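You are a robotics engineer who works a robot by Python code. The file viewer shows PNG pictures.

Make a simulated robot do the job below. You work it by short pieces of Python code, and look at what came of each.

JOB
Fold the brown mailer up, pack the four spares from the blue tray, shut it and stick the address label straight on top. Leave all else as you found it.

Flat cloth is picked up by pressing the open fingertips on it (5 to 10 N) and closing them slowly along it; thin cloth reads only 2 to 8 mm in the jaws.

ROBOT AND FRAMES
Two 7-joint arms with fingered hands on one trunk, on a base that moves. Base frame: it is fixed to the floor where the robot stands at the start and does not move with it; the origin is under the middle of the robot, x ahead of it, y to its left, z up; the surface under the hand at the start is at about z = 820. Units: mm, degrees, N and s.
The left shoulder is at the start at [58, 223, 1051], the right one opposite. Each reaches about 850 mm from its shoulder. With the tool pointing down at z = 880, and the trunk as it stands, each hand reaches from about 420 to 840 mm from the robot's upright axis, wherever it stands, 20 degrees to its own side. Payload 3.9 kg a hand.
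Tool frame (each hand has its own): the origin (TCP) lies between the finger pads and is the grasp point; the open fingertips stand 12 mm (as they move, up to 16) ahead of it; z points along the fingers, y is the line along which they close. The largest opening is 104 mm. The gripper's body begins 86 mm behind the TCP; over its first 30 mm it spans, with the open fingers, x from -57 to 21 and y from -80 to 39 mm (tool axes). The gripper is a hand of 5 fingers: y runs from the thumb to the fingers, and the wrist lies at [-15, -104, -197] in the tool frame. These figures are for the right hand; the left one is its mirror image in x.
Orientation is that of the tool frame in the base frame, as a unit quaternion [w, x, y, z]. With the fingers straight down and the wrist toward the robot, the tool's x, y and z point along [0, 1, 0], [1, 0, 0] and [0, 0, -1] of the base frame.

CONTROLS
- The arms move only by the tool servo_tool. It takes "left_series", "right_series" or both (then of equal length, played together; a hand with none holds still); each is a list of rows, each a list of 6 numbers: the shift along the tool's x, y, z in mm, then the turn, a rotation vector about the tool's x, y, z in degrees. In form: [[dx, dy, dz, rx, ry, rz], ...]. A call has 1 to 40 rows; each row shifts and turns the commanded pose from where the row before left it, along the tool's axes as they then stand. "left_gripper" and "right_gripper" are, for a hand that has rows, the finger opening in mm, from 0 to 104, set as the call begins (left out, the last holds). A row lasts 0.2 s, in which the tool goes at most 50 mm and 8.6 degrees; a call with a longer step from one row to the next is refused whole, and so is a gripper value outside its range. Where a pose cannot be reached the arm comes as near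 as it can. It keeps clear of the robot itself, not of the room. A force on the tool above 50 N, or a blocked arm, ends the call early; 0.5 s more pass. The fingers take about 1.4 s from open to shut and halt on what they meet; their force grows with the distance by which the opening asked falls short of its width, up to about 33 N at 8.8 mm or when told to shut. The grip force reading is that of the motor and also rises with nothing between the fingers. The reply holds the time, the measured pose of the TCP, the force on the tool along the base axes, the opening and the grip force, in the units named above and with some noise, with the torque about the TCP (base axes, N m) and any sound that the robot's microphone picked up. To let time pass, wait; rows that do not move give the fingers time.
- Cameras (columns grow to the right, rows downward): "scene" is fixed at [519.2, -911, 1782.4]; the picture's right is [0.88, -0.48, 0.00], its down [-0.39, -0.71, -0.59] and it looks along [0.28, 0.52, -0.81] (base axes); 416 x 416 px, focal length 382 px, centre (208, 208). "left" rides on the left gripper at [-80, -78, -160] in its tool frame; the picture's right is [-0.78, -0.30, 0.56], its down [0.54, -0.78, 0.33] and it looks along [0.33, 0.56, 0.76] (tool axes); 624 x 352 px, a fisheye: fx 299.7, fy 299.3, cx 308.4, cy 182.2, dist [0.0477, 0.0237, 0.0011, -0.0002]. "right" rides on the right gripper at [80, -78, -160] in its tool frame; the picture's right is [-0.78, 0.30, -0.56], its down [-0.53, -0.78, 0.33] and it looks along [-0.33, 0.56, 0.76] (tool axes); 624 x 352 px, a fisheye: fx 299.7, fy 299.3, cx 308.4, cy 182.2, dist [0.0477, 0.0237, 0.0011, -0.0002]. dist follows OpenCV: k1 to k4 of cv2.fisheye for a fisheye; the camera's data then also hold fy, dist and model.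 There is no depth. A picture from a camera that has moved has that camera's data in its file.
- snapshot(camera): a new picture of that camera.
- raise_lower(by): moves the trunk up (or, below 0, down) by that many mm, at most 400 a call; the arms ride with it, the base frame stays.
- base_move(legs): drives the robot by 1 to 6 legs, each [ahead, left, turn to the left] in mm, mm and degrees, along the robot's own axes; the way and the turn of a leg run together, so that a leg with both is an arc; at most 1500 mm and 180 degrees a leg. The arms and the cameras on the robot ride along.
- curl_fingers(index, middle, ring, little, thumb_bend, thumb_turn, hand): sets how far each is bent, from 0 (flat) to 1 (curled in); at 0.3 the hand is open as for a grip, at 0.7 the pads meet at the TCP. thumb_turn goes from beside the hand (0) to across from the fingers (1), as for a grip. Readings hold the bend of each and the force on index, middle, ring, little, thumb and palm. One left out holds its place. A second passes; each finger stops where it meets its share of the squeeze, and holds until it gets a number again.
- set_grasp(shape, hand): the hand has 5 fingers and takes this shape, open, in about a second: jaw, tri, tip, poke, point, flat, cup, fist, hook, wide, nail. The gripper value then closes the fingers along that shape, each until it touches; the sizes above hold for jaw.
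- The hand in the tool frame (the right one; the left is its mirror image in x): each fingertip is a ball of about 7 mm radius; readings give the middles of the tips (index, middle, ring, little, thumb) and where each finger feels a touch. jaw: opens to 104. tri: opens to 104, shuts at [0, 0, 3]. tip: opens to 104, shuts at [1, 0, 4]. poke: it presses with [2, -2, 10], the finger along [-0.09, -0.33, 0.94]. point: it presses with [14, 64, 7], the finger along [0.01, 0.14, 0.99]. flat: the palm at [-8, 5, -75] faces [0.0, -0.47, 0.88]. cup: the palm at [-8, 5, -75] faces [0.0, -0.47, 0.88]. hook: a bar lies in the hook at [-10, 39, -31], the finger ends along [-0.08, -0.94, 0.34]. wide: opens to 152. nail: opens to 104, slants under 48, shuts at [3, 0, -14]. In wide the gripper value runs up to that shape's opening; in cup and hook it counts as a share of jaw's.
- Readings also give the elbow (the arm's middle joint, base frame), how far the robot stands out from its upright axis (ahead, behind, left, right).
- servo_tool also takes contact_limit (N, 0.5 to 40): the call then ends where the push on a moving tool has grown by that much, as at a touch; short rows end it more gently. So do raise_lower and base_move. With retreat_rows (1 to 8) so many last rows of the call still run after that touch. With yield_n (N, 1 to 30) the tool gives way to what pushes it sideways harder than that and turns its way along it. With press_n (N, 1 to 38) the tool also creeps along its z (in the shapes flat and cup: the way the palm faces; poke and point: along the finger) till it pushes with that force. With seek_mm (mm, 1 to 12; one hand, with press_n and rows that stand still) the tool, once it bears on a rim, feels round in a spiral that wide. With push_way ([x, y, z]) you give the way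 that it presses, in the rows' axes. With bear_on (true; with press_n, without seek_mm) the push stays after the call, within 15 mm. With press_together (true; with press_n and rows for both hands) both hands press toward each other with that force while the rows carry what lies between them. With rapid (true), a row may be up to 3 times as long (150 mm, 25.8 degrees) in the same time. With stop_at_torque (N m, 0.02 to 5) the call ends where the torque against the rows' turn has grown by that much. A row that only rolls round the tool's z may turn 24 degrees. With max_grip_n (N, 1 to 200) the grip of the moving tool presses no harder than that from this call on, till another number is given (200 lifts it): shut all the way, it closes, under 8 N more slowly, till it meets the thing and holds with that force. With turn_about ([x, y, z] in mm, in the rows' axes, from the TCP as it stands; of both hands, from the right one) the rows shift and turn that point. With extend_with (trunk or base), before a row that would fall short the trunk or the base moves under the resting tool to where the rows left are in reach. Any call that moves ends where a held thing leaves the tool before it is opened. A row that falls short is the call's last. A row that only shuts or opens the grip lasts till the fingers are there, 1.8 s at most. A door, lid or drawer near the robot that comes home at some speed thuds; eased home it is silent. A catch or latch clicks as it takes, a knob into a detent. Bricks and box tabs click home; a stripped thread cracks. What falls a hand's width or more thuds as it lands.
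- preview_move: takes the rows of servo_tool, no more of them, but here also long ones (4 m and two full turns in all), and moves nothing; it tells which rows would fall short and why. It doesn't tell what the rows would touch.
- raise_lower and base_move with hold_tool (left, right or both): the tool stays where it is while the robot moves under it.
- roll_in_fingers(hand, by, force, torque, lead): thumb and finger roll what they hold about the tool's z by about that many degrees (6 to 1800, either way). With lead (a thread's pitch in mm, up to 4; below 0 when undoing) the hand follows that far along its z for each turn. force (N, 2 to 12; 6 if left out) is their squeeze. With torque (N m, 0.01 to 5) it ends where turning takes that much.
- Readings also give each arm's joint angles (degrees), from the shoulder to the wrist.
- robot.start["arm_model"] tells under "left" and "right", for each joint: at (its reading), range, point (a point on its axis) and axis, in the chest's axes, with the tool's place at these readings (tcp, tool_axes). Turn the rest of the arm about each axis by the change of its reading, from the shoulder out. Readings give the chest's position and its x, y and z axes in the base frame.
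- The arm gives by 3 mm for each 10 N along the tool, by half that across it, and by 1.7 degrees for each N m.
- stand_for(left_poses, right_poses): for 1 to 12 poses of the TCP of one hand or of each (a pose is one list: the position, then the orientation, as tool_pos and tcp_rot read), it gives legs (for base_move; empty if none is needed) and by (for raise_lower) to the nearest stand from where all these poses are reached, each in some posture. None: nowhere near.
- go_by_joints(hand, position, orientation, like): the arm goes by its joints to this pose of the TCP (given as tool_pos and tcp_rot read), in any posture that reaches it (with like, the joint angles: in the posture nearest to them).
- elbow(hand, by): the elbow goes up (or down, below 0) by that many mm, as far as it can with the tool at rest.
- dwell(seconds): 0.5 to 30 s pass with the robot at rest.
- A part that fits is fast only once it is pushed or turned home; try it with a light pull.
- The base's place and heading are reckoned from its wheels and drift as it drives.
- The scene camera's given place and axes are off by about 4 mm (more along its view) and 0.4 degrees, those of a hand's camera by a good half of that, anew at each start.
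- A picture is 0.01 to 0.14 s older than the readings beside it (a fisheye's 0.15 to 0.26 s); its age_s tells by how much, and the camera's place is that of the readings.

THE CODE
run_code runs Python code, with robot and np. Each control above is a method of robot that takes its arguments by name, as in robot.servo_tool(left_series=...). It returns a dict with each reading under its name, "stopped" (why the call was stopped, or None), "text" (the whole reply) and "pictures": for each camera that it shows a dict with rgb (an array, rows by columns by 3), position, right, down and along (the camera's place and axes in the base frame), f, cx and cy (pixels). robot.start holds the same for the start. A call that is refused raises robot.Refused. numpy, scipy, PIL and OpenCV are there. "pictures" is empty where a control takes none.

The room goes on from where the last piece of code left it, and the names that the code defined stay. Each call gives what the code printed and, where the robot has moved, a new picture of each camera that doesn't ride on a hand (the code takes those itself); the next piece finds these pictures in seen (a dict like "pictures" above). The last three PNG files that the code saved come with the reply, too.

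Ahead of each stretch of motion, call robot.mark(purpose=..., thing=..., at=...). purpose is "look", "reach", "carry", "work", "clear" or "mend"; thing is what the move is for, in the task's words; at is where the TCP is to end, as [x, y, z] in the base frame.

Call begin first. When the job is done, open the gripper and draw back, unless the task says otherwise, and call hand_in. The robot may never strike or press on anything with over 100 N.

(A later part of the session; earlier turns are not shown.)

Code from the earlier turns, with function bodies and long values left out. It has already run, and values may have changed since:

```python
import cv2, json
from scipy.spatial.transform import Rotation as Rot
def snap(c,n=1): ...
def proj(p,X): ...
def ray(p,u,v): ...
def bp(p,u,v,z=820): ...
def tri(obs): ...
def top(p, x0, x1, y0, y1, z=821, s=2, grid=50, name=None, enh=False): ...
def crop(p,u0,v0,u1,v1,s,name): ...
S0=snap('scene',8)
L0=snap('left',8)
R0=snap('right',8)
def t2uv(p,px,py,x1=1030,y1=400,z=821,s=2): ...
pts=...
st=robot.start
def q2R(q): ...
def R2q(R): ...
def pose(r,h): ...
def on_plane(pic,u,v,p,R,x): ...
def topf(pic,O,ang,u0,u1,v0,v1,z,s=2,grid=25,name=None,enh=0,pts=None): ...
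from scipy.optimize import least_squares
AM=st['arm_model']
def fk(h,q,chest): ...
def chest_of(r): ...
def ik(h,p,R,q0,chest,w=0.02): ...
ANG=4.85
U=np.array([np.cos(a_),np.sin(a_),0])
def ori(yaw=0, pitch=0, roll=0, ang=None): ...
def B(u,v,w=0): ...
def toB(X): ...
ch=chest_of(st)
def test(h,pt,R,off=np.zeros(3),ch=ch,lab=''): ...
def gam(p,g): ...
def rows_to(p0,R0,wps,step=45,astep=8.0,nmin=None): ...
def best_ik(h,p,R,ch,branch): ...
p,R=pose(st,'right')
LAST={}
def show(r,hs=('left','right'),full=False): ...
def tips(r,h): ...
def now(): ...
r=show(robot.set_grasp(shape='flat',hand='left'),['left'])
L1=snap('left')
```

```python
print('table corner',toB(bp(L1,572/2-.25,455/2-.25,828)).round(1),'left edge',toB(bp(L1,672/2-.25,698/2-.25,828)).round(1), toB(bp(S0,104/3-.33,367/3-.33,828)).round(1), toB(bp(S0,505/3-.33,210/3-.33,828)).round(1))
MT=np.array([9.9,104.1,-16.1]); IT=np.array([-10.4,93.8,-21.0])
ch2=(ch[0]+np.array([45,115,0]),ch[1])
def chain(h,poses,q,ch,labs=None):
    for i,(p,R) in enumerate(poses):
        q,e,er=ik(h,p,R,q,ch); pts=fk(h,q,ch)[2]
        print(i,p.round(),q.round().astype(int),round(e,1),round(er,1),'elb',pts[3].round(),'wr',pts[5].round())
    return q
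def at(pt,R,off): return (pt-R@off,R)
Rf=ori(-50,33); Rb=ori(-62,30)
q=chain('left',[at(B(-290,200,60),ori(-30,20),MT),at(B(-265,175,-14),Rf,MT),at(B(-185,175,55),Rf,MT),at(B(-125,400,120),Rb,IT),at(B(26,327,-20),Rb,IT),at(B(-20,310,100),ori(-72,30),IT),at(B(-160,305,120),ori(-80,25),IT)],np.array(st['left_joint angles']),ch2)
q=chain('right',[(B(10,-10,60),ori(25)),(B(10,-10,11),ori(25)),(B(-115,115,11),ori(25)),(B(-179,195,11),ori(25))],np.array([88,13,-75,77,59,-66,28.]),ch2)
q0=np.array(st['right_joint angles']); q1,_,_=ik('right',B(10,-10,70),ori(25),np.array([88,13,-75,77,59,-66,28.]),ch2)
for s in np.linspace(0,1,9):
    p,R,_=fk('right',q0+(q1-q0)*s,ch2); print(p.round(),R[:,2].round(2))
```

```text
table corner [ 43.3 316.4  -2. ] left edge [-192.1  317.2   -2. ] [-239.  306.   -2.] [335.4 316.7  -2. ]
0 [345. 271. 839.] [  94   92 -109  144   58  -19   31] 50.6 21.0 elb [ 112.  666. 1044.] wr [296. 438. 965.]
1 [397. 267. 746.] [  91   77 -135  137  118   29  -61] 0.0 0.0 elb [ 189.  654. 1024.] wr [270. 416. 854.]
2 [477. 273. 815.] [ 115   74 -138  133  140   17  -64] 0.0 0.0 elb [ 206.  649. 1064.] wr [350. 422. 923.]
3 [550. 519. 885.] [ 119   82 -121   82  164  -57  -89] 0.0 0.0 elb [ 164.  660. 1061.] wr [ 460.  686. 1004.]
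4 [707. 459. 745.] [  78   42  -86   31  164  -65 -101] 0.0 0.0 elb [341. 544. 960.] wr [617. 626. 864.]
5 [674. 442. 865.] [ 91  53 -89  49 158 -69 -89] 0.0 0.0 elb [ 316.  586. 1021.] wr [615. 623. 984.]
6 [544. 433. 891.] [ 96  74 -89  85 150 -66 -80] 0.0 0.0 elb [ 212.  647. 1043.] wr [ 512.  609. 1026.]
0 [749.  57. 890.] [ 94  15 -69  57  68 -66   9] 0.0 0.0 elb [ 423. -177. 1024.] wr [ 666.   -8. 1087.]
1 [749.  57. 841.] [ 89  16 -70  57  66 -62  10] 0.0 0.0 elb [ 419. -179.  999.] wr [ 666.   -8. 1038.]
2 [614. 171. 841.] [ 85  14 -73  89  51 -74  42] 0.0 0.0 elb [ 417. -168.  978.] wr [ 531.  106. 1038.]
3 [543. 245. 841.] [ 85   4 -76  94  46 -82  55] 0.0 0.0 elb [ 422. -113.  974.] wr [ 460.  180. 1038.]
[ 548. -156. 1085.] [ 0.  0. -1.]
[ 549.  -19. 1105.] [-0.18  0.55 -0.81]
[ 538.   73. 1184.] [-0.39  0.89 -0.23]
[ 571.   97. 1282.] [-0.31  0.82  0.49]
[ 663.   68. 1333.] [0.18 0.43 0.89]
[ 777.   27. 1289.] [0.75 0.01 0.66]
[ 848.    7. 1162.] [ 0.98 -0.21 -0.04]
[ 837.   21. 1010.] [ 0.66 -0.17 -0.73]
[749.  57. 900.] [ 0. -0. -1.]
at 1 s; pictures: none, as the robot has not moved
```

```python
robot.mark(purpose='reach',thing='base panel of the brown mailer',at=[749,57,841])
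r=show(robot.base_move(legs=[[45,115,0]]))
print(r['robot x, y, heading'],r['chest position'])
p,R=pose(r,'right')
for yaw in (20,30):
    print(robot.preview_move(right_series=rows_to(p,R,[(B(10,-10,45),ori(yaw)),(B(10,-10,0),ori(yaw)),(B(-115,115,0),ori(yaw)),(B(-179,195,0),ori(yaw))]))['text'][:300])
p,R=pose(r,'left')
print(robot.preview_move(left_series=rows_to(p,R,[at(B(-270,230,100),ori(-45,25),MT),at(B(-265,175,-14),Rf,MT),at(B(-185,175,55),Rf,MT),at(B(-125,400,120),Rb,IT),at(B(26,327,-20),Rb,IT),at(B(-20,310,100),ori(-72,30),IT),at(B(-160,305,120),ori(-80,25),IT)],step=200,astep=60))['text'])
```

```text
t 2.6 stopped: None
  left pos [ 621.   318.5 1094.3] B [-95.5 261.5 264.3] F [0.1, -0.6, -1.1] T [-0.04, -0.01, -0.01] w 0.1 ff [0.0, 0.0, 0.0, 0.0, 0.1, 0.0] q [99, 29, -39, 89, 53, -115, 36] elb [396.1, 482.8, 1060.8]
  right pos [ 549.6 -153.  1083.7] B [-206.5 -202.3  253.7] F [-0.3, 1.0, 0.6] T [-0.04, 0.0, 0.0] w 103.6 ff [0.0, 0.0, 0.1, 0.0, 0.1, 0.1] q [99, 49, -42, 105, -110, 112, -138] elb [327.5, -345.5, 1058.2]
[42.8, 117.9, -0.1] [65.8, 116.3, 1056.7]
every row is in reach
right fingertips at the last pose, as now bent (base frame): [[592.0, 274.0, 827.0], [600.0, 259.0, 826.0], [608.0, 243.0, 830.0], [612.0, 229.0, 849.0], [489.0, 219.0, 827.0]]
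right hand would fall short: row 8 (row 8: joint 7 at its end (1 is at the shoulder); short by 16.0 mm and 2.0 degrees; another posture of the arm reaches the last pose; with extend_with the robot looks for a place from which the rows are in reach)
right fingertips at the last pose, as now bent (bas
left hand would fall short: row 2, 3, 4 (row 2: joint 4 at its end (1 is at the shoulder); short by 101.0 mm and 15.0 degrees; another posture of the arm reaches the last pose; with extend_with the robot looks for a place from which the rows are in reach)
left fingertips at the last pose, as now bent (base frame): [[551.0, 357.0, 952.0], [576.0, 350.0, 956.0], [594.0, 364.0, 956.0], [609.0, 395.0, 956.0], [512.0, 391.0, 960.0]]
at 3 s; pictures: scene
```

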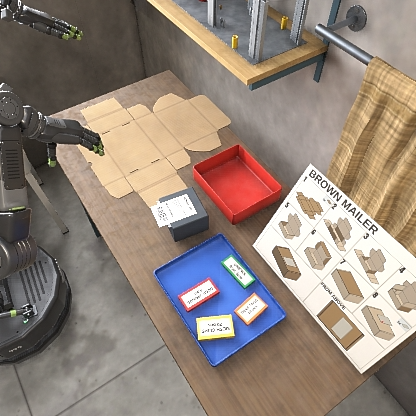

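```python
def cur(h): return pose(LAST['r'],h)
def mv(left=None,right=None,step=45,astep=8.0,quiet=False,start=None,**kw):
    a={}
    for h,w in (('left',left),('right',right)):
        if w is not None:
            p,R=(start or {}).get(h,cur(h))
            a[h+'_series']=rows_to(p,R,w,step,astep)
    if len(a)==2:
        n=max(len(v) for v in a.values())
        for k in a: a[k]=a[k]+[[0.]*6]*(n-len(a[k]))
    r=robot.servo_tool(**a,**kw)
    hs=[h for h,w in (('left',left),('right',right)) if w is not None]
    show(r,hs)
    for h,w in (('left',left),('right',right)):
        if w is not None:
            p,R=pose(r,h); print('   err',h,(p-w[-1][0]).round(1),round(np.degrees(np.linalg.norm(Rot.from_matrix(R.T@w[-1][1]).as_rotvec())),1))
    return r
RH=ori(20)
robot.mark(purpose='reach',thing='base panel of the brown mailer',at=[749,57,841])
r=mv(right=[(B(-20,-40,110),ori(17)),(B(10,-10,30),RH)],right_gripper=20)
print(r['right_fingertips'])
R1=snap('right',3)
r=mv(right=[(B(10,-10,-5),RH,7)],contact_limit=4)
print(tips(r,'right').round(1))
crop(R1,0,0,624,352,2,'a.png')
```

```text
t 5.9 stopped: None
  right pos [750.3  54.3 858.8] B [ 11.  -12.7  28.8] F [0.3, -0.1, -0.4] T [-0.02, 0.02, 0.04] w 19.3 ff [0.0, 0.0, 0.1, 0.1, 0.0, 0.0] q [89, 16, -65, 60, -120, 67, -164] elb [415.9, -180.7, 998.7]
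  extra {"right joints allow a turn about the tool's z of": [80.0, 0.0]}
   err right [ 1.2 -2.6 -1.2] 0.3
[[6.0, 16.6, 4.9], [-10.8, 16.8, 3.8], [-26.6, 18.5, 0.2], [-42.6, 19.9, -12.3], [-0.2, -18.1, 2.6]]
t 7.9 stopped: stopped in row 7 (right hand): the force on the tool changed by as much as was asked; the commanded pose now lies on the row's line, as far along as the tool got
  right pos [748.  57. 835.] B [ 8.9 -9.8  5. ] F [0.0, -0.1, 0.4] T [-0.03, 0.0, -0.02] w 19.8 ff [0.3, 0.0, 0.0, 0.1, 0.8, 0.0] q [86, 16, -66, 61, -121, 65, -164] elb [414.6, -180.0, 986.0]
  extra {'right_touch': [[10.0, 18.2, 12.6], None, None, None, [2.9, -21.6, 11.9]], "right joints allow a turn about the tool's z of": [80.0, 0.0], 'stopped in row 7 (right hand)': "the force on the tool changed by as much as was asked; the commanded pose now lies on the row's line, as far along as the tool got"}
   err right [-1.1  0.1 10. ] 0.5
[[760.5  69.5 830. ]
 [767.8  54.3 831.2]
 [776.1  40.8 834.9]
 [784.1  27.  847.5]
 [731.7  49.1 832.4]]
at 8 s; pictures: scene, a.png
```

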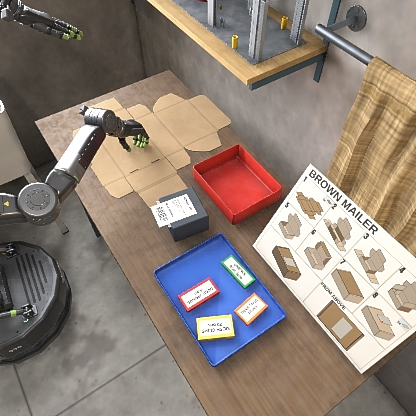

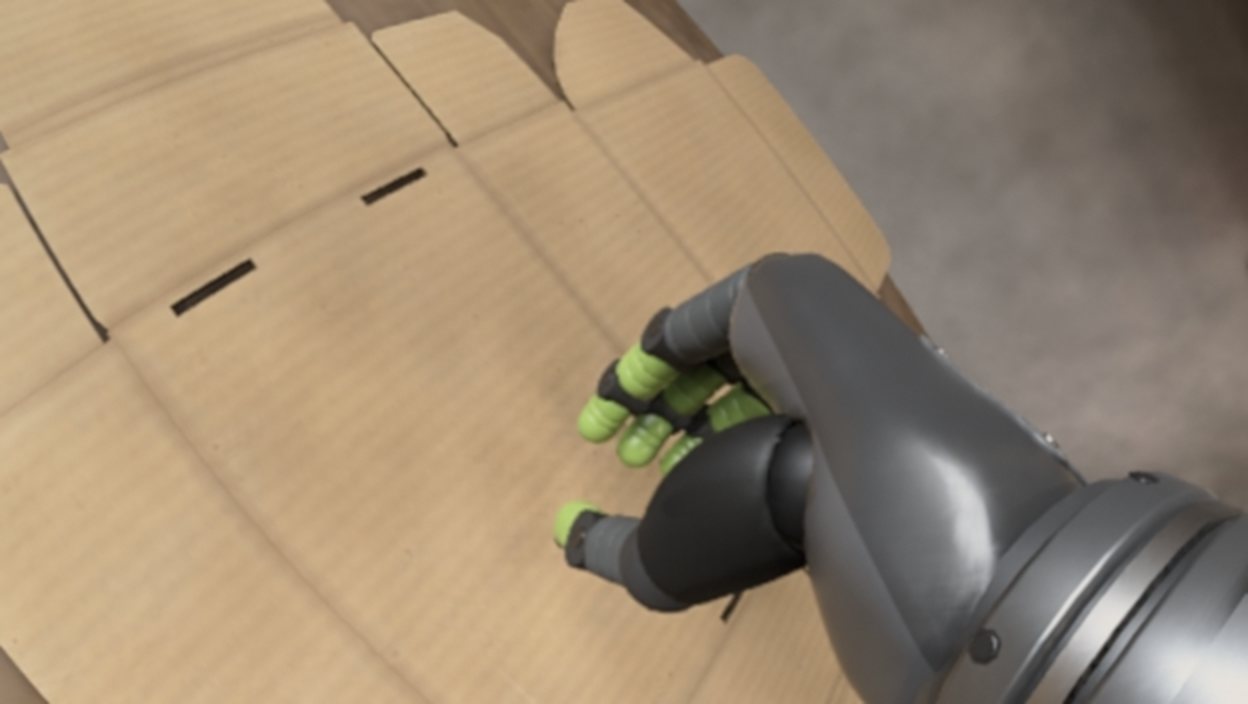

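```python
ZB=822.5
L2=snap('left',4); S1=snap('scene',4); R2=snap('right',4)
C=np.array([738.3,66.0,ZB])
topf(R1,C,ANG,-170,320,-150,330,ZB,s=2.4,name='a.png',enh=1)
topf(L2,C,ANG,-270,380,-150,360,ZB,s=2,name='b.png',enh=1.5)
for nm,pic in (('S',S0),('L0',L0),('R0',R0)):
    i={'S':0,'L0':1,'R0':2}[nm]
    print(nm,{k:toB(bp(pic,*t2uv(pic,*v[i]),ZB))[:2].round(1).tolist() for k,v in pts.items()})
print('table',toB(bp(L1,572/2-.25,455/2-.25,820)).round(1),toB(bp(L1,672/2-.25,698/2-.25,820)).round(1), toB(bp(S0,104/3-.33,367/3-.33,820)).round(1), toB(bp(S0,505/3-.33,210/3-.33,820)).round(1))
```

```text
S {'slotRF': [-39.0, -104.9], 'slotRB': [41.7, -104.2], 'slotLF': [-41.2, 117.7], 'cornerRF': [-77.6, -110.2], 'cornerRB': [78.4, -108.4], 'cornerLF': [-79.4, 121.5]}
L0 {'slotRF': [-35.8, -114.3], 'slotRB': [45.7, -114.7], 'slotLF': [-35.7, 111.2], 'cornerRF': [-75.2, -118.5], 'cornerRB': [83.4, -117.9], 'cornerLF': [-74.2, 117.5]}
R0 {'slotRF': [-33.2, -103.6], 'slotRB': [48.4, -103.0], 'slotLF': [-34.1, 122.0], 'cornerRF': [-72.0, -106.8], 'cornerRB': [86.1, -106.2], 'cornerLF': [-72.7, 126.8]}
table [ 48.4 321.   -2.5] [-191.4  321.7   -2.5] [-238.5  316.6   -2.5] [340.7 327.4  -2.5]
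at 8 s; pictures: a.png, b.png
```

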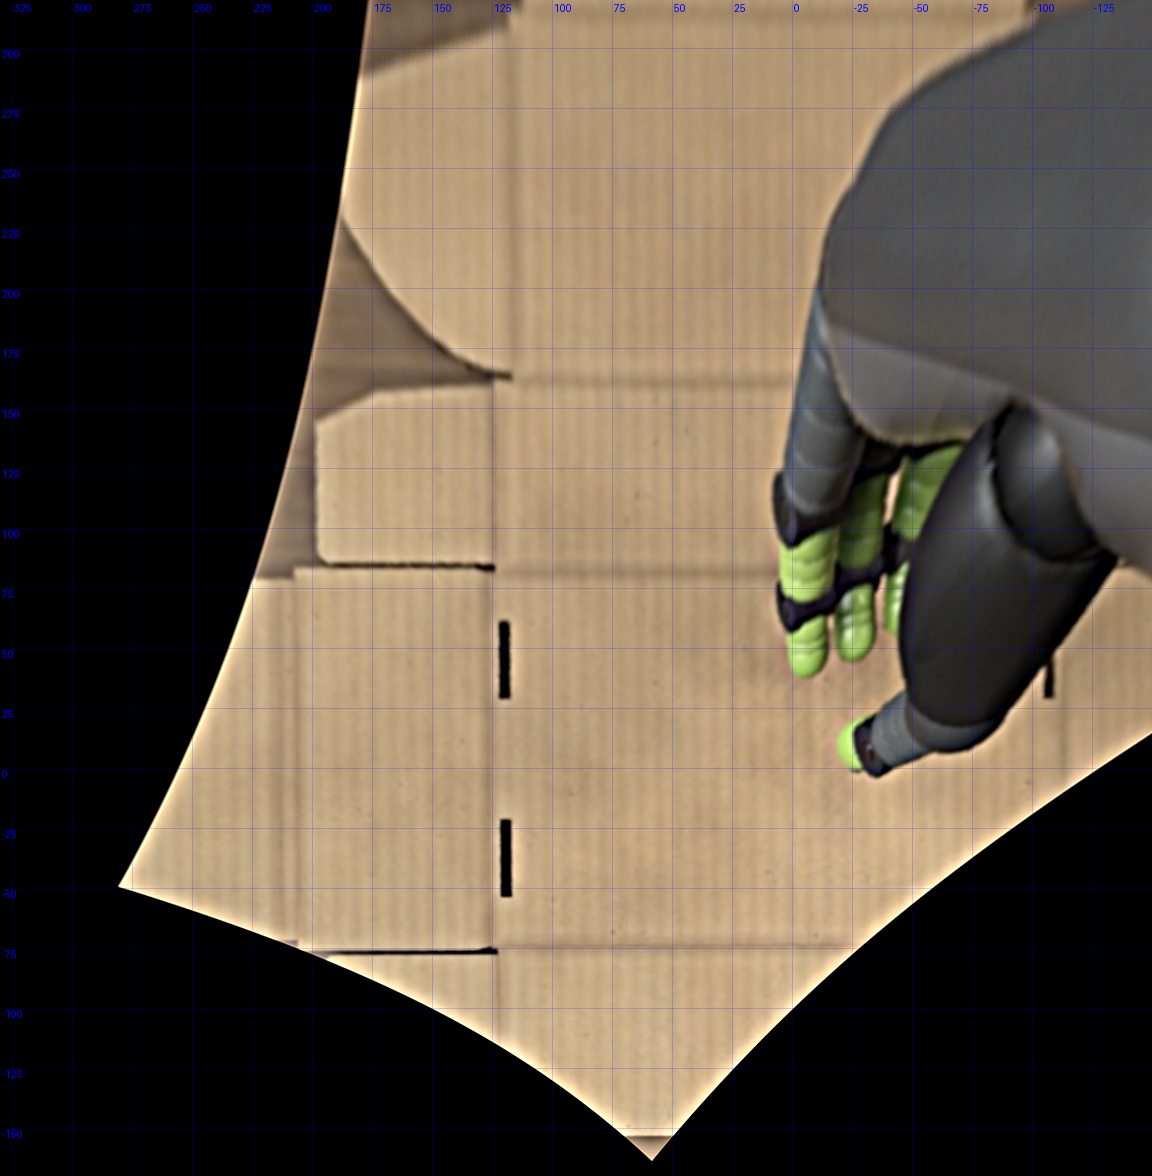

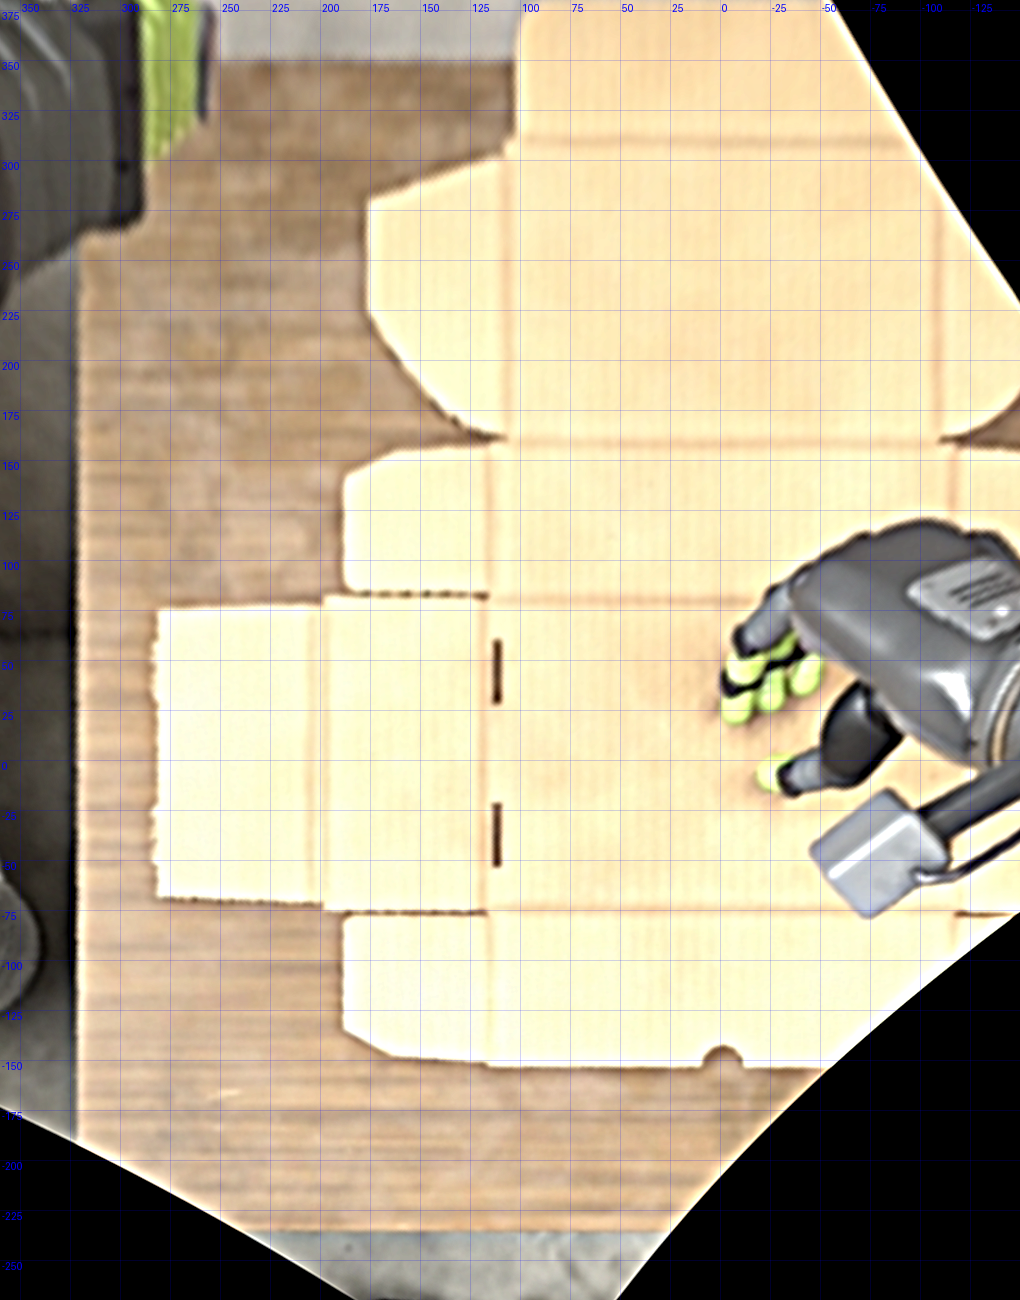

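```python
def slot_uv(pic,Cc,ang,u,v,z):
    I=np.array(topf(pic,Cc,ang,u-26,u+26,v-16,v+16,z,s=4,grid=0)).astype(float).mean(2)
    bg=np.percentile(I,60); d=np.clip(bg-I-0.25*(bg-I.min()),0,None)
    lab_n,lab_i=cv2.connectedComponents(cv2.dilate((d>0).astype(np.uint8),np.ones((9,3),np.uint8)))
    k=lab_i[np.unravel_index(np.argmax(d),d.shape)]; d=d*(lab_i==k)
    ii,jj=np.indices(I.shape); i=(d*ii).sum()/d.sum(); j=(d*jj).sum()/d.sum()
    a=np.radians(ang); X=np.array([Cc[0],Cc[1],z])+(u+26-i/4)*np.array([np.cos(a),np.sin(a),0])+(v+16-j/4)*np.array([-np.sin(a),np.cos(a),0])
    return proj(pic,X),X
SL={'LF':(-37,116),'LB':(45,116),'RF':(-37,-108),'RB':(45,-108)}
obs=[]
for nm,cam,pic,moved,ks in [('S0','scene',S0,0,SL),('L0','left',L0,0,SL),('R0','right',R0,0,['LF','RF','RB']),('L2','left',L2,1,['LF','LB']),('R1','right',R1,1,['LF','LB']),('R2','right',R2,1,['LF','LB'])]:
    for k in ks:
        uv,X=slot_uv(pic,C,ANG,*SL[k],ZB); print(nm,k,toB(X).round(1)); obs.append((cam,pic,moved,k,uv))
crop(R2,260,170,380,300,8,'a.png'); 
rr=LAST['r']; print([proj(R2,t).round(1) for t in tips(rr,'right')]); print([proj(L2,t).round(1) for t in tips(rr,'right')]); print([proj(S1,t).round(1) for t in tips(rr,'right')]);print([proj(S1,t).round(1) for t in tips(rr,'left')])
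c=proj(L2,tips(rr,'right')[0]).astype(int); print(c); crop(L2,c[0]-30,c[1]-30,c[0]+40,c[1]+30,12,'b.png')
```

```text
S0 LF [-40.8 118.    0. ]
S0 LB [ 40.9 119.2   0. ]
S0 RF [ -39.1 -105.7    0. ]
S0 RB [  42.6 -105.     0. ]
L0 LF [-37.5 111.7   0. ]
L0 LB [ 46.  111.8   0. ]
L0 RF [ -36.4 -114.3    0. ]
L0 RB [  45.1 -114.3    0. ]
R0 LF [-33.3 122.    0. ]
R0 RF [ -32.8 -103.6    0. ]
R0 RB [  48.6 -102.9    0. ]
L2 LF [-37.9 111.8   0. ]
L2 LB [ 43.5 111.7   0. ]
R1 LF [-37.3 119.4   0. ]
R1 LB [ 45.4 120.    0. ]
R2 LF [-37.1 119.1   0. ]
R2 LB [ 44.4 119.7   0. ]
[array([299.7, 213.8]), array([319.7, 225.1]), array([340.3, 232.5]), array([368.5, 237.5]), array([292.3, 263.6])]
[array([509., 104.]), array([513.5,  95.2]), array([516.7,  85.8]), array([519.9,  72.9]), array([531.6, 108.7])]
[array([135.3, 142.8]), array([138.9, 144.5]), array([142.4, 145.4]), array([145.6, 144.5]), array([129.7, 148.8])]
[array([79.9, 36. ]), array([82. , 32.7]), array([77.2, 28.9]), array([67.3, 24.2]), array([69.1, 36.2])]
[508 104]
at 8 s; pictures: a.png, b.png
```

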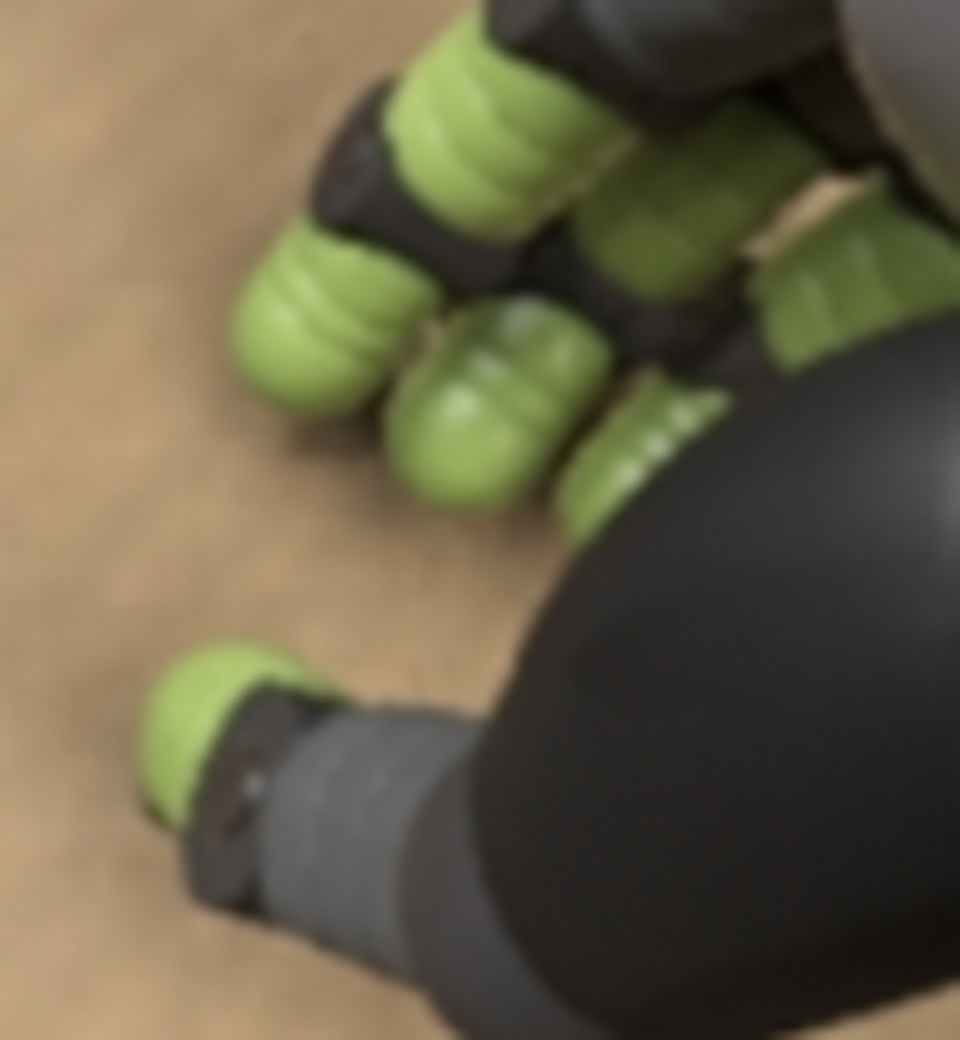

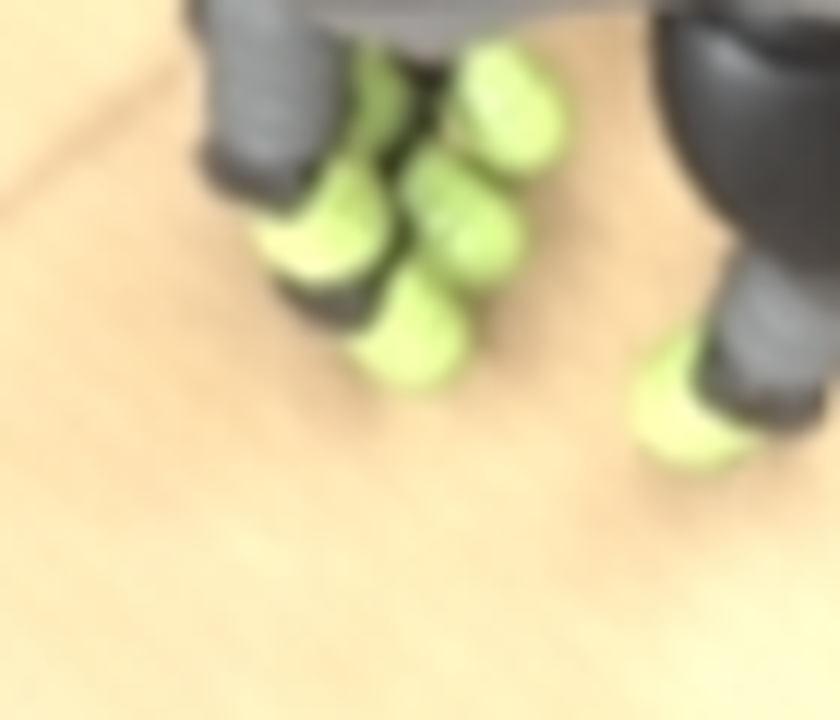

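```python
def corr(pic,x):
    q=dict(pic); M=np.stack([pic['right'],pic['down'],pic['along']],1)
    u_,s_,vt=np.linalg.svd(M); M=u_@vt
    q['position']=pic['position']+M@x[:3]; M2=M@Rot.from_rotvec(np.radians(x[3:])).as_matrix()
    q['right'],q['down'],q['along']=M2.T; return q
T=tips(rr,'right')
fobs=[('right',R2,T[0],(298.5,211.4)),('right',R2,T[1],(317.6,223.5)),('right',R2,T[4],(288.9,262)),('left',L2,T[0],(511.8,101.4)),('left',L2,T[1],(516.8,92.8)),('left',L2,T[2],(520.4,83.5)),('left',L2,T[4],(535.4,107.2))]
def res(x):
    cal={'scene':x[0:6],'left':x[6:12],'right':x[12:18]}; cu,cv_,da,su,sv,z,mx,my=x[18:26]
    a=np.radians(ANG+da); u=np.array([np.cos(a),np.sin(a),0]); v=np.array([-np.sin(a),np.cos(a),0]); c=B(cu,cv_,z)
    out=[]
    for cam,pic,moved,k,uv in obs:
        X=c+u*su*(1 if k[1]=='B' else -1)+v*sv*(1 if k[0]=='L' else -1)+(np.array([mx,my,0]) if moved else 0)
        out+=list((proj(corr(pic,cal[cam]),X)-uv)/0.5)
    for cam,pic,X,uv in fobs: out+=list((proj(corr(pic,cal[cam]),X)-uv)/1.0)
    out+=list(x[0:3]/4)+list(x[3:6]/.4)+list(x[6:9]/2.5)+list(x[9:12]/.25)+list(x[12:15]/2.5)+list(x[15:18]/.25)+[z/0.7,mx/1.5,my/1.5]
    return np.array(out)
x0=np.zeros(26); x0[21]=41; x0[22]=112
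s=least_squares(res,x0); x=s.x; print(x.round(2)); print(res(x).round(1))
CAL={'scene':x[0:6].copy(),'left':x[6:12].copy(),'right':x[12:18].copy()}
def snapc(c,n=3): return corr(snap(c,n),CAL[c])
print('table',[toB(bp(corr(L1,CAL['left']),u/2-.25,v/2-.25,820)).round(1) for u,v in [(572,455),(672,698)]], [toB(bp(corr(S0,CAL['scene']),u/3-.33,v/3-.33,820)).round(1) for u,v in [(104,367),(505,210)]])
topf(corr(L2,CAL['left']),B(x[18]+0,x[19]),ANG+x[20],-270,380,-150,360,ZB,s=2,name='b.png',enh=1.5)
```

```text
[ 6.200e-01  1.100e-01 -1.000e-02  1.000e-02  1.400e-01  9.000e-02
 -1.310e+00  1.050e+00  3.290e+00 -2.100e-01 -2.400e-01 -4.000e-02
  9.700e-01  5.500e-01  6.700e-01 -2.500e-01  1.200e-01 -1.500e-01
  4.790e+00  4.600e+00  2.200e-01  4.077e+01  1.121e+02  1.000e-01
 -5.100e-01  2.700e-01]
[-0.  -0.2  0.1  0.  -0.   0.   0.   0.2 -0.3 -0.5  0.7  0.8 -0.1  0.4
 -0.6  0.  -0.3  0.1  0.   0.4  0.6 -0.   0.3 -0.1 -0.4 -0.5  0.4 -0.1
 -0.9  0.9 -0.5 -0.3  0.8 -0.4 -1.   0.4 -0.  -0.3  1.  -0.3  0.6  0.6
  0.1  0.3 -0.3  0.2 -0.2 -0.5  0.2  0.  -0.   0.   0.3  0.2 -0.5  0.4
  1.3 -0.8 -1.  -0.2  0.4  0.2  0.3 -1.   0.5 -0.6  0.1 -0.3  0.2]
table [array([ 48.4, 325.7,  -2.5]), array([-190.9,  325.5,   -2.5])] [array([-233.8,  314.8,   -2.5]), array([345.4, 324.7,  -2.5])]
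at 8 s; pictures: b.png
```

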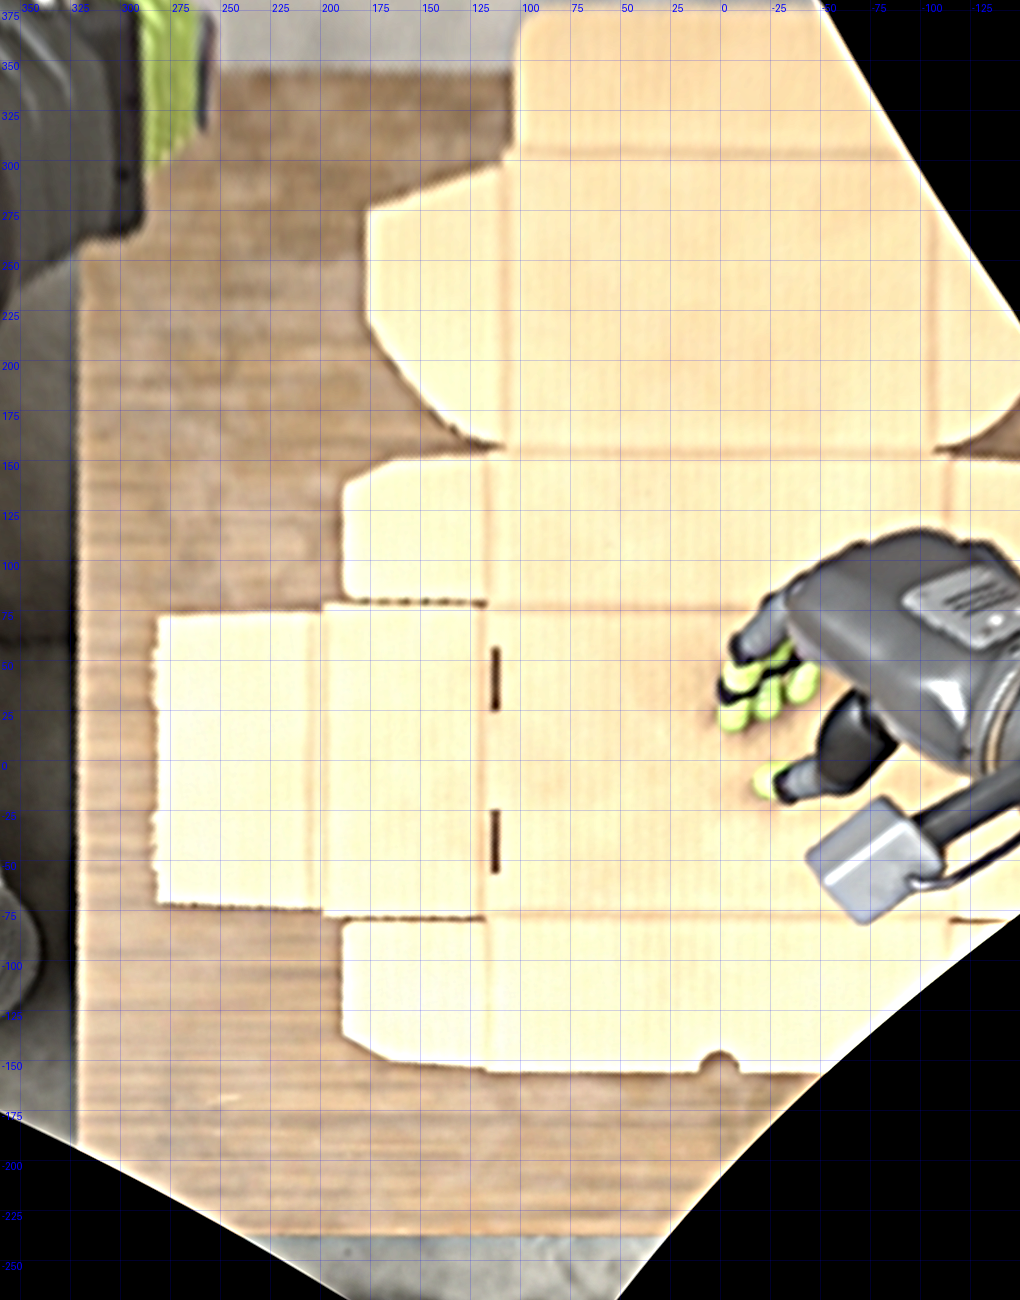

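```python
C=B(x[18],x[19]); ANG=ANG+x[20]; a_=np.radians(ANG)
U=np.array([np.cos(a_),np.sin(a_),0]); V=np.array([-np.sin(a_),np.cos(a_),0])
p,R=cur('right'); mid=np.array(LAST['r']['right_fingertips'][1]); m0=p+R@mid
RH=ori(18,-2,11)
m0[2]=ZB+7
d=np.array([-120,130.])
wp=[at(m0,RH,mid)+(2,),at(m0+U*d[0]*.25+V*d[1]*.25,RH,mid)+(3,)]
print(robot.preview_move(right_series=rows_to(p,R,wp+[at(m0+U*d[0]+V*d[1],RH,mid),at(m0-U*190+V*215,RH,mid)]))['text'][:200])
robot.mark(purpose='carry',thing='flat brown mailer, slid to the table edge',at=list(at(m0+U*d[0]+V*d[1],RH,mid)[0].round()))
r=mv(right=wp,press_n=7,push_way=[float(k) for k in RH.T@np.array([0,0,-1.])],bear_on=True)
print(toB(m0),toB(tips(r,'right')[1]))
La=snapc('left'); topf(La,C,ANG,-300,380,-150,400,ZB,s=1.5,name='b.png',enh=1.5)
```

```text
every row is in reach
right fingertips at the last pose, as now bent (base frame): [[553.0, 267.0, 833.0], [559.0, 252.0, 829.0], [567.0, 237.0, 830.0], [576.0, 221.0, 839.0], [523.0, 248.0, 833.0]]
t 9.5 stopped: None
  right pos [717.4  83.7 837. ] B [-24.1  14.9  14.5] F [4.0, -2.2, 8.6] T [-0.12, -0.19, 0.02] w 19.9 ff [0.0, 7.3, 0.7, 0.0, 0.1, 0.1] q [84, 17, -63, 66, -116, 66, -157] elb [408.4, -187.2, 973.0]
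  extra {'right_still pressing with': 7, 'right_touch': [None, [-14.7, 13.5, 10.6], [-31.2, 16.0, 7.7], None, None], "right joints allow a turn about the tool's z of": [90.0, -10.0]}
   err right [ 1.5 -2.8  1.1] 0.8
[ 23.54874177 -18.79356578   7.        ] [-5.12434871 10.73239886  8.38661095]
at 9 s; pictures: scene, b.png
```

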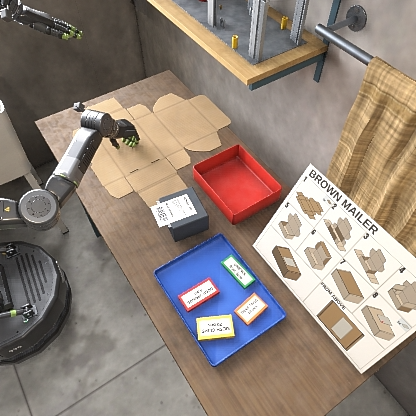

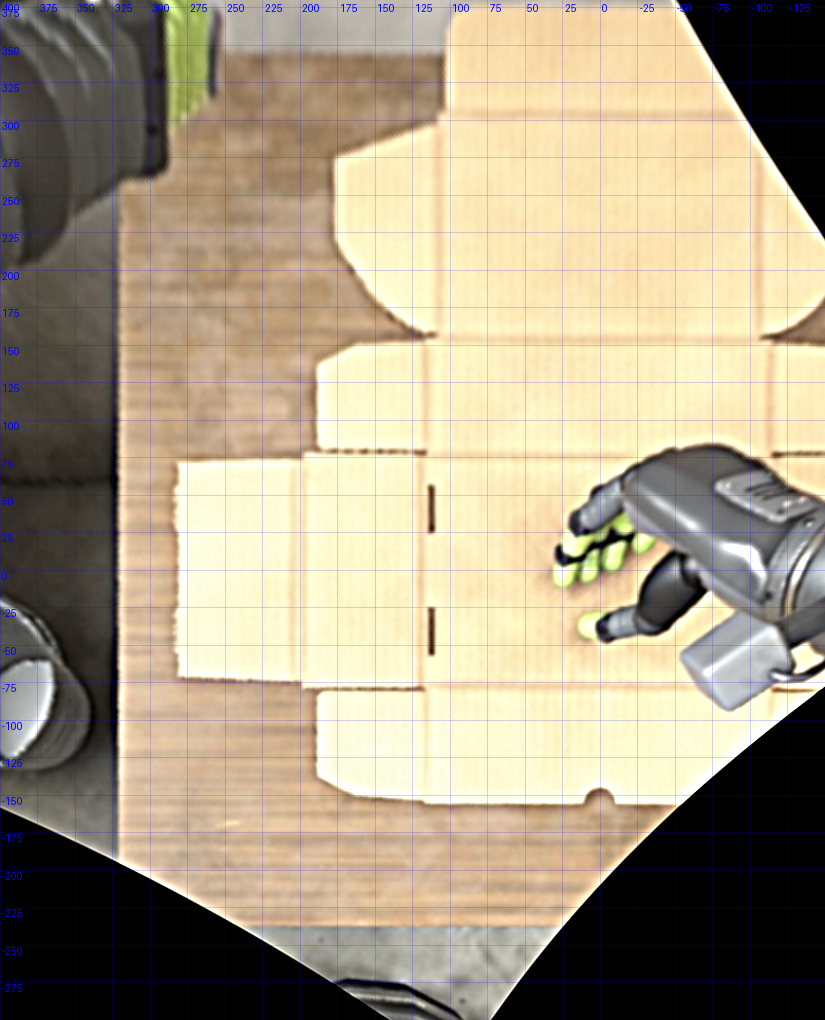

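```python
print(LAST['r']['right_fingertips'], LAST['r']['right_bend'])
r=show(robot.dwell(seconds=0.5),['right']); print(r['right_fingertips'])
Ra=snapc('right'); crop(Ra,260,170,380,300,8,'a.png')
c=proj(La,tips(r,'right')[0]).astype(int); crop(La,c[0]-30,c[1]-30,c[0]+40,c[1]+30,12,'b.png')
Sa=snapc('scene',6); crop(Sa,90,100,170,170,12,'c.png')
```

```text
[[6.0, 16.6, 4.9], [-10.8, 16.8, 3.8], [-28.0, 17.5, 0.0], [-42.6, 19.9, -12.3], [-0.2, -18.1, 2.6]] [0.62, 0.63, 0.62, 0.62, 0.62, 1.0]
t 10.0 stopped: None
  right pos [716.9  84.6 837.5] B [-24.5  15.8  15. ] F [2.8, -2.3, 7.3] T [-0.11, -0.19, -0.01] w 19.5 ff [0.0, 7.6, 0.0, 0.0, 0.1, 0.1] q [84, 17, -63, 66, -116, 66, -157] elb [408.4, -187.2, 973.0]
  extra {'left_mean force': [0.01, -0.45, -0.34], 'right_mean force': [3.09, -2.3, 7.84], 'right_still pressing with': 7, 'right_touch': [None, [-16.5, 14.7, 11.8], None, None, None]}
[[6.0, 16.6, 4.9], [-10.8, 16.8, 3.8], [-27.1, 18.2, -0.2], [-42.6, 19.9, -12.3], [-0.2, -18.1, 2.6]]
at 10 s; pictures: scene, a.png, b.png, c.png
```

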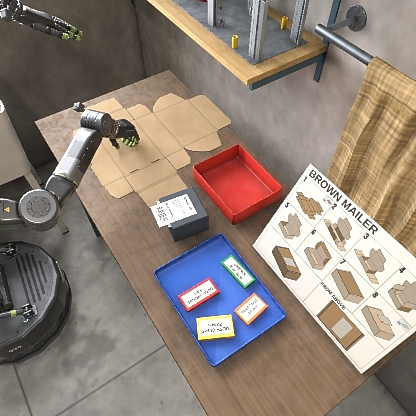

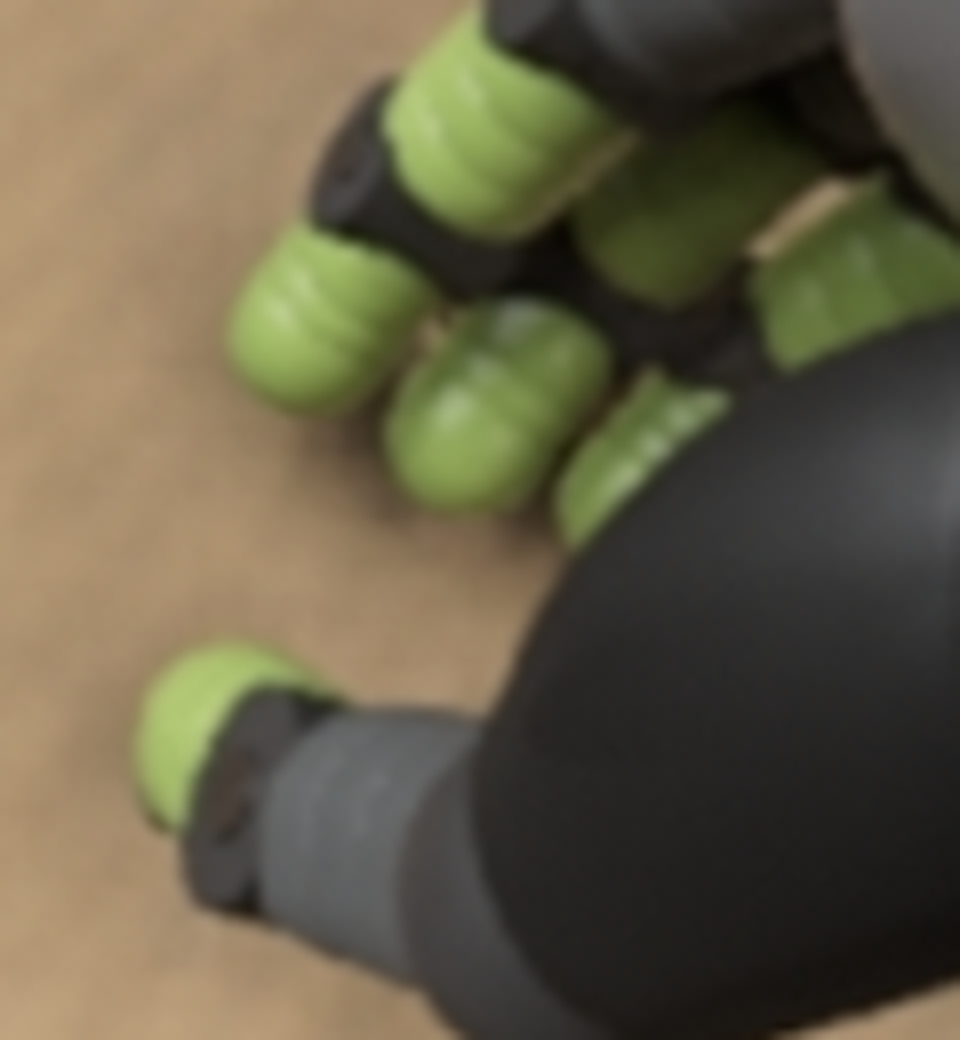

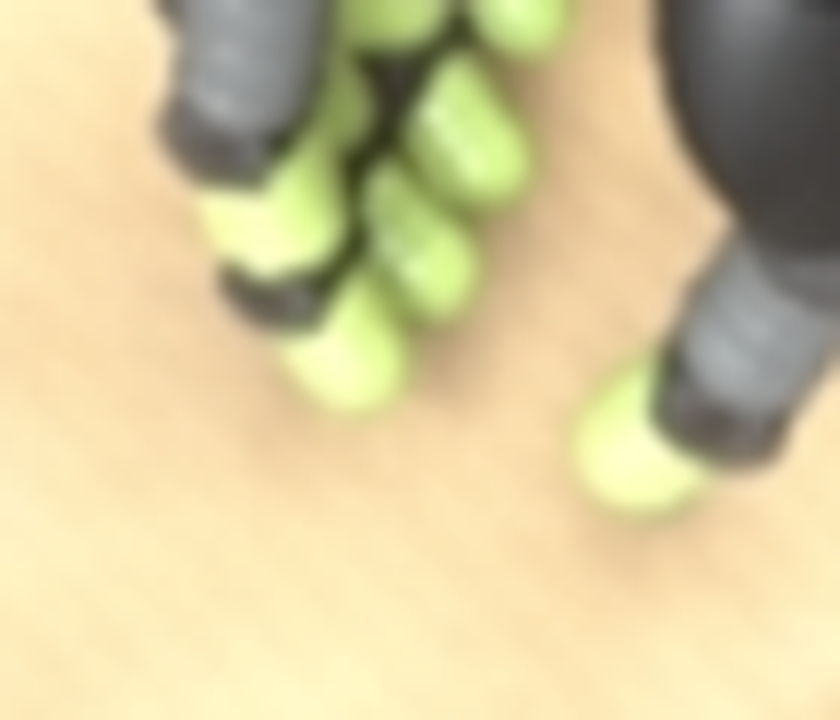

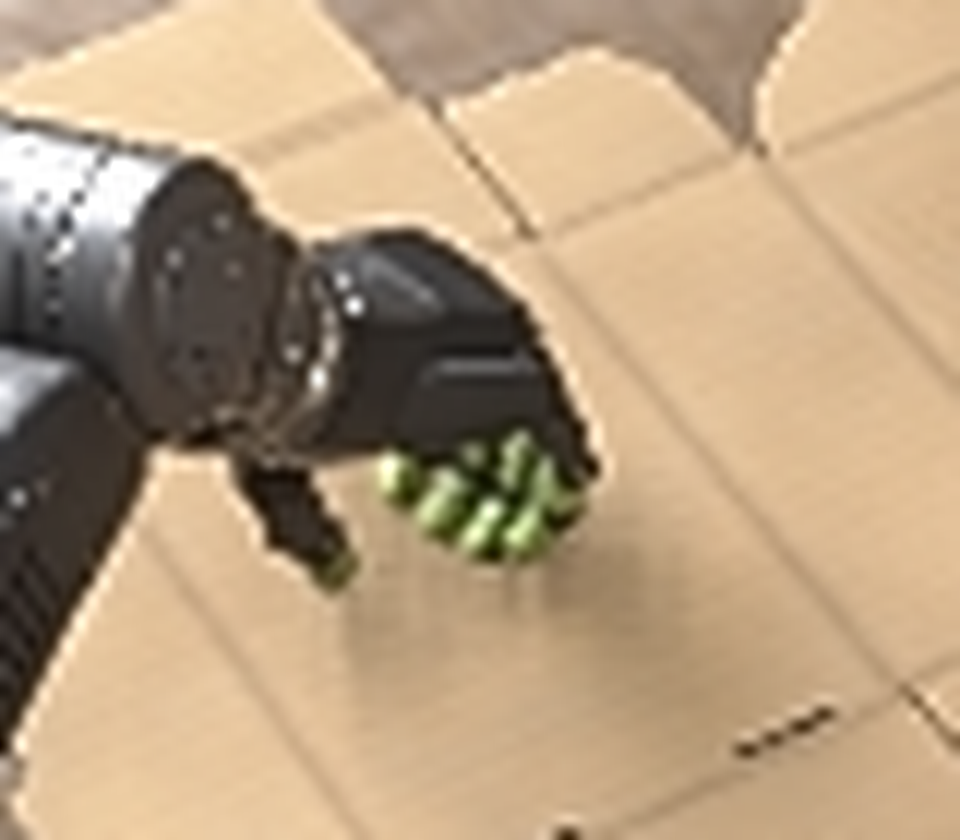

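```python
MTR=np.array([-9.9,104.1,-16.1]); RH=ori(20,-22)
robot.mark(purpose='mend',thing='hold on the brown mailer, by the finger pad',at=list(at(B(15,-10,7),RH,MTR)[0].round()))
p,R=cur('right')
wp=[at(B(15,-10,22),RH,MTR)]
print(robot.preview_move(right_series=rows_to(p,R,wp+[at(B(15,-10,7),RH,MTR),at(B(-105,120,7),RH,MTR),at(B(-175,205,7),RH,MTR)]))['text'][:300])
```

```text
every row is in reach
right fingertips at the last pose, as now bent (base frame): [[462.0, 238.0, 842.0], [469.0, 223.0, 842.0], [478.0, 209.0, 845.0], [491.0, 197.0, 855.0], [436.0, 219.0, 856.0]]
at 10 s; pictures: scene
```

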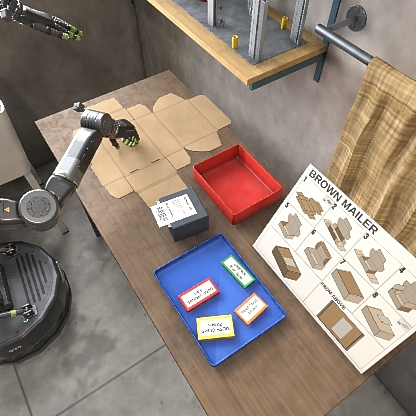

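```python
r=mv(right=wp)
r=show(robot.set_grasp(shape='flat',hand='right'),['right']); print(r['right_fingertips']); MTR=np.array(r['right_fingertips'][1])
DOWN=lambda R:[float(k) for k in R.T@np.array([0,0,-1.])]
robot.mark(purpose='carry',thing='flat brown mailer, slid to the table edge',at=list(at(B(-105,120,7),RH,MTR)[0].round()))
r=mv(right=[at(B(15,-10,7),RH,MTR)+(2,),at(B(15,-10,7),RH,MTR)+(2,),at(B(-12,19,7),RH,MTR)+(3,)],press_n=7,push_way=DOWN(RH),bear_on=True)
print(toB(tips(r,'right')).round(1))
La=snapc('left'); topf(La,C,ANG,-300,380,-150,400,ZB,s=1.5,name='b.png',enh=1.5)
```

```text
t 11.1 stopped: None
  right pos [661.4  29.5 864.4] B [-84.6 -34.1  41.9] F [0.4, 0.9, 0.1] T [0.0, 0.02, -0.02] w 19.9 ff [0.0, 0.0, 0.1, 0.0, 0.1, 0.0] q [92, 17, -68, 64, -110, 90, -161] elb [420.4, -185.3, 1018.8]
  extra {"right joints allow a turn about the tool's z of": [90.0, -10.0]}
   err right [-0.   1.6 -4.2] 0.6
t 12.0 stopped: None
  right pos [661.8  29.7 864.6] B [-84.2 -34.   42.1] F [-0.1, 0.6, -0.1] T [-0.02, 0.01, 0.01] w 96.0 ff [0.1, 0.0, 0.0, 0.0, 0.1, 0.1] q [92, 17, -68, 64, -110, 90, -162] elb [418.4, -184.9, 1016.3]
[[11.0, 92.0, -20.9], [-11.0, 98.9, -12.2], [-32.2, 92.9, -16.8], [-55.7, 70.8, -31.7], [44.6, 53.6, -45.8]]
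t 13.9 stopped: None
  right pos [638.   56.7 847.2] B [-105.5   -5.    24.7] F [2.0, -2.0, 4.7] T [0.14, -0.43, -0.18] w 96.0 ff [0.0, 4.2, 0.0, 0.0, 0.0, 0.1] q [90, 17, -70, 72, -112, 89, -154] elb [414.8, -184.0, 1007.8]
  extra {'right_still pressing with': 7, 'right_touch': [None, [-11.7, 111.1, -18.1], None, None, None], "right joints allow a turn about the tool's z of": [100.0, -10.0]}
   err right [ 0.8 -1.3 -8. ] 0.9
Traceback (most recent call last):
  File "code19", line 7, in <module>
    print(toB(tips(r,'right')).round(1))
          ~~~^^^^^^^^^^^^^^^^^
  File "code6", line 31, in toB
    def toB(X): d=np.asarray(X)-C; return np.array([d@U,d@V,d[2]])
                                          ~~~~~~~~^^^^^^^^^^^^^^^^
ValueError: setting an array element with a sequence. The requested array has an inhomogeneous shape after 1 dimensions. The detected shape was (3,) + inhomogeneous part.
at 14 s; pictures: scene
```

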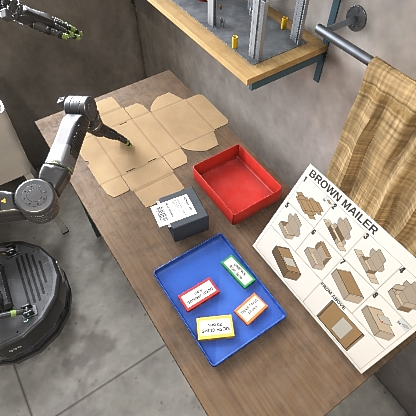

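```python
def toB(X): d=np.asarray(X)-C; return np.stack([d@U,d@V,d[...,2]],-1)
print(toB(tips(r,'right')).round(1), r['right_fingertips'], r['right_bend'])
La=snapc('left'); topf(La,C,ANG,-300,380,-150,400,ZB,s=1.5,name='b.png',enh=1.5)
Ra=snapc('right'); crop(Ra,0,0,624,352,2,'a.png')
```

```text
[[-17.1  39.8  13.4]
 [  1.4  22.    6. ]
 [ -1.2  -1.8  12. ]
 [ -7.6 -27.1  31.2]
 [-54.5  56.9  48.4]] [[11.9, 95.8, -25.0], [-11.1, 109.1, -22.2], [-32.6, 97.1, -23.9], [-54.3, 76.5, -36.4], [40.6, 55.8, -47.2]] [0.0, 0.0, 0.01, 0.0, 0.7, 0.0]
at 14 s; pictures: b.png, a.png
```

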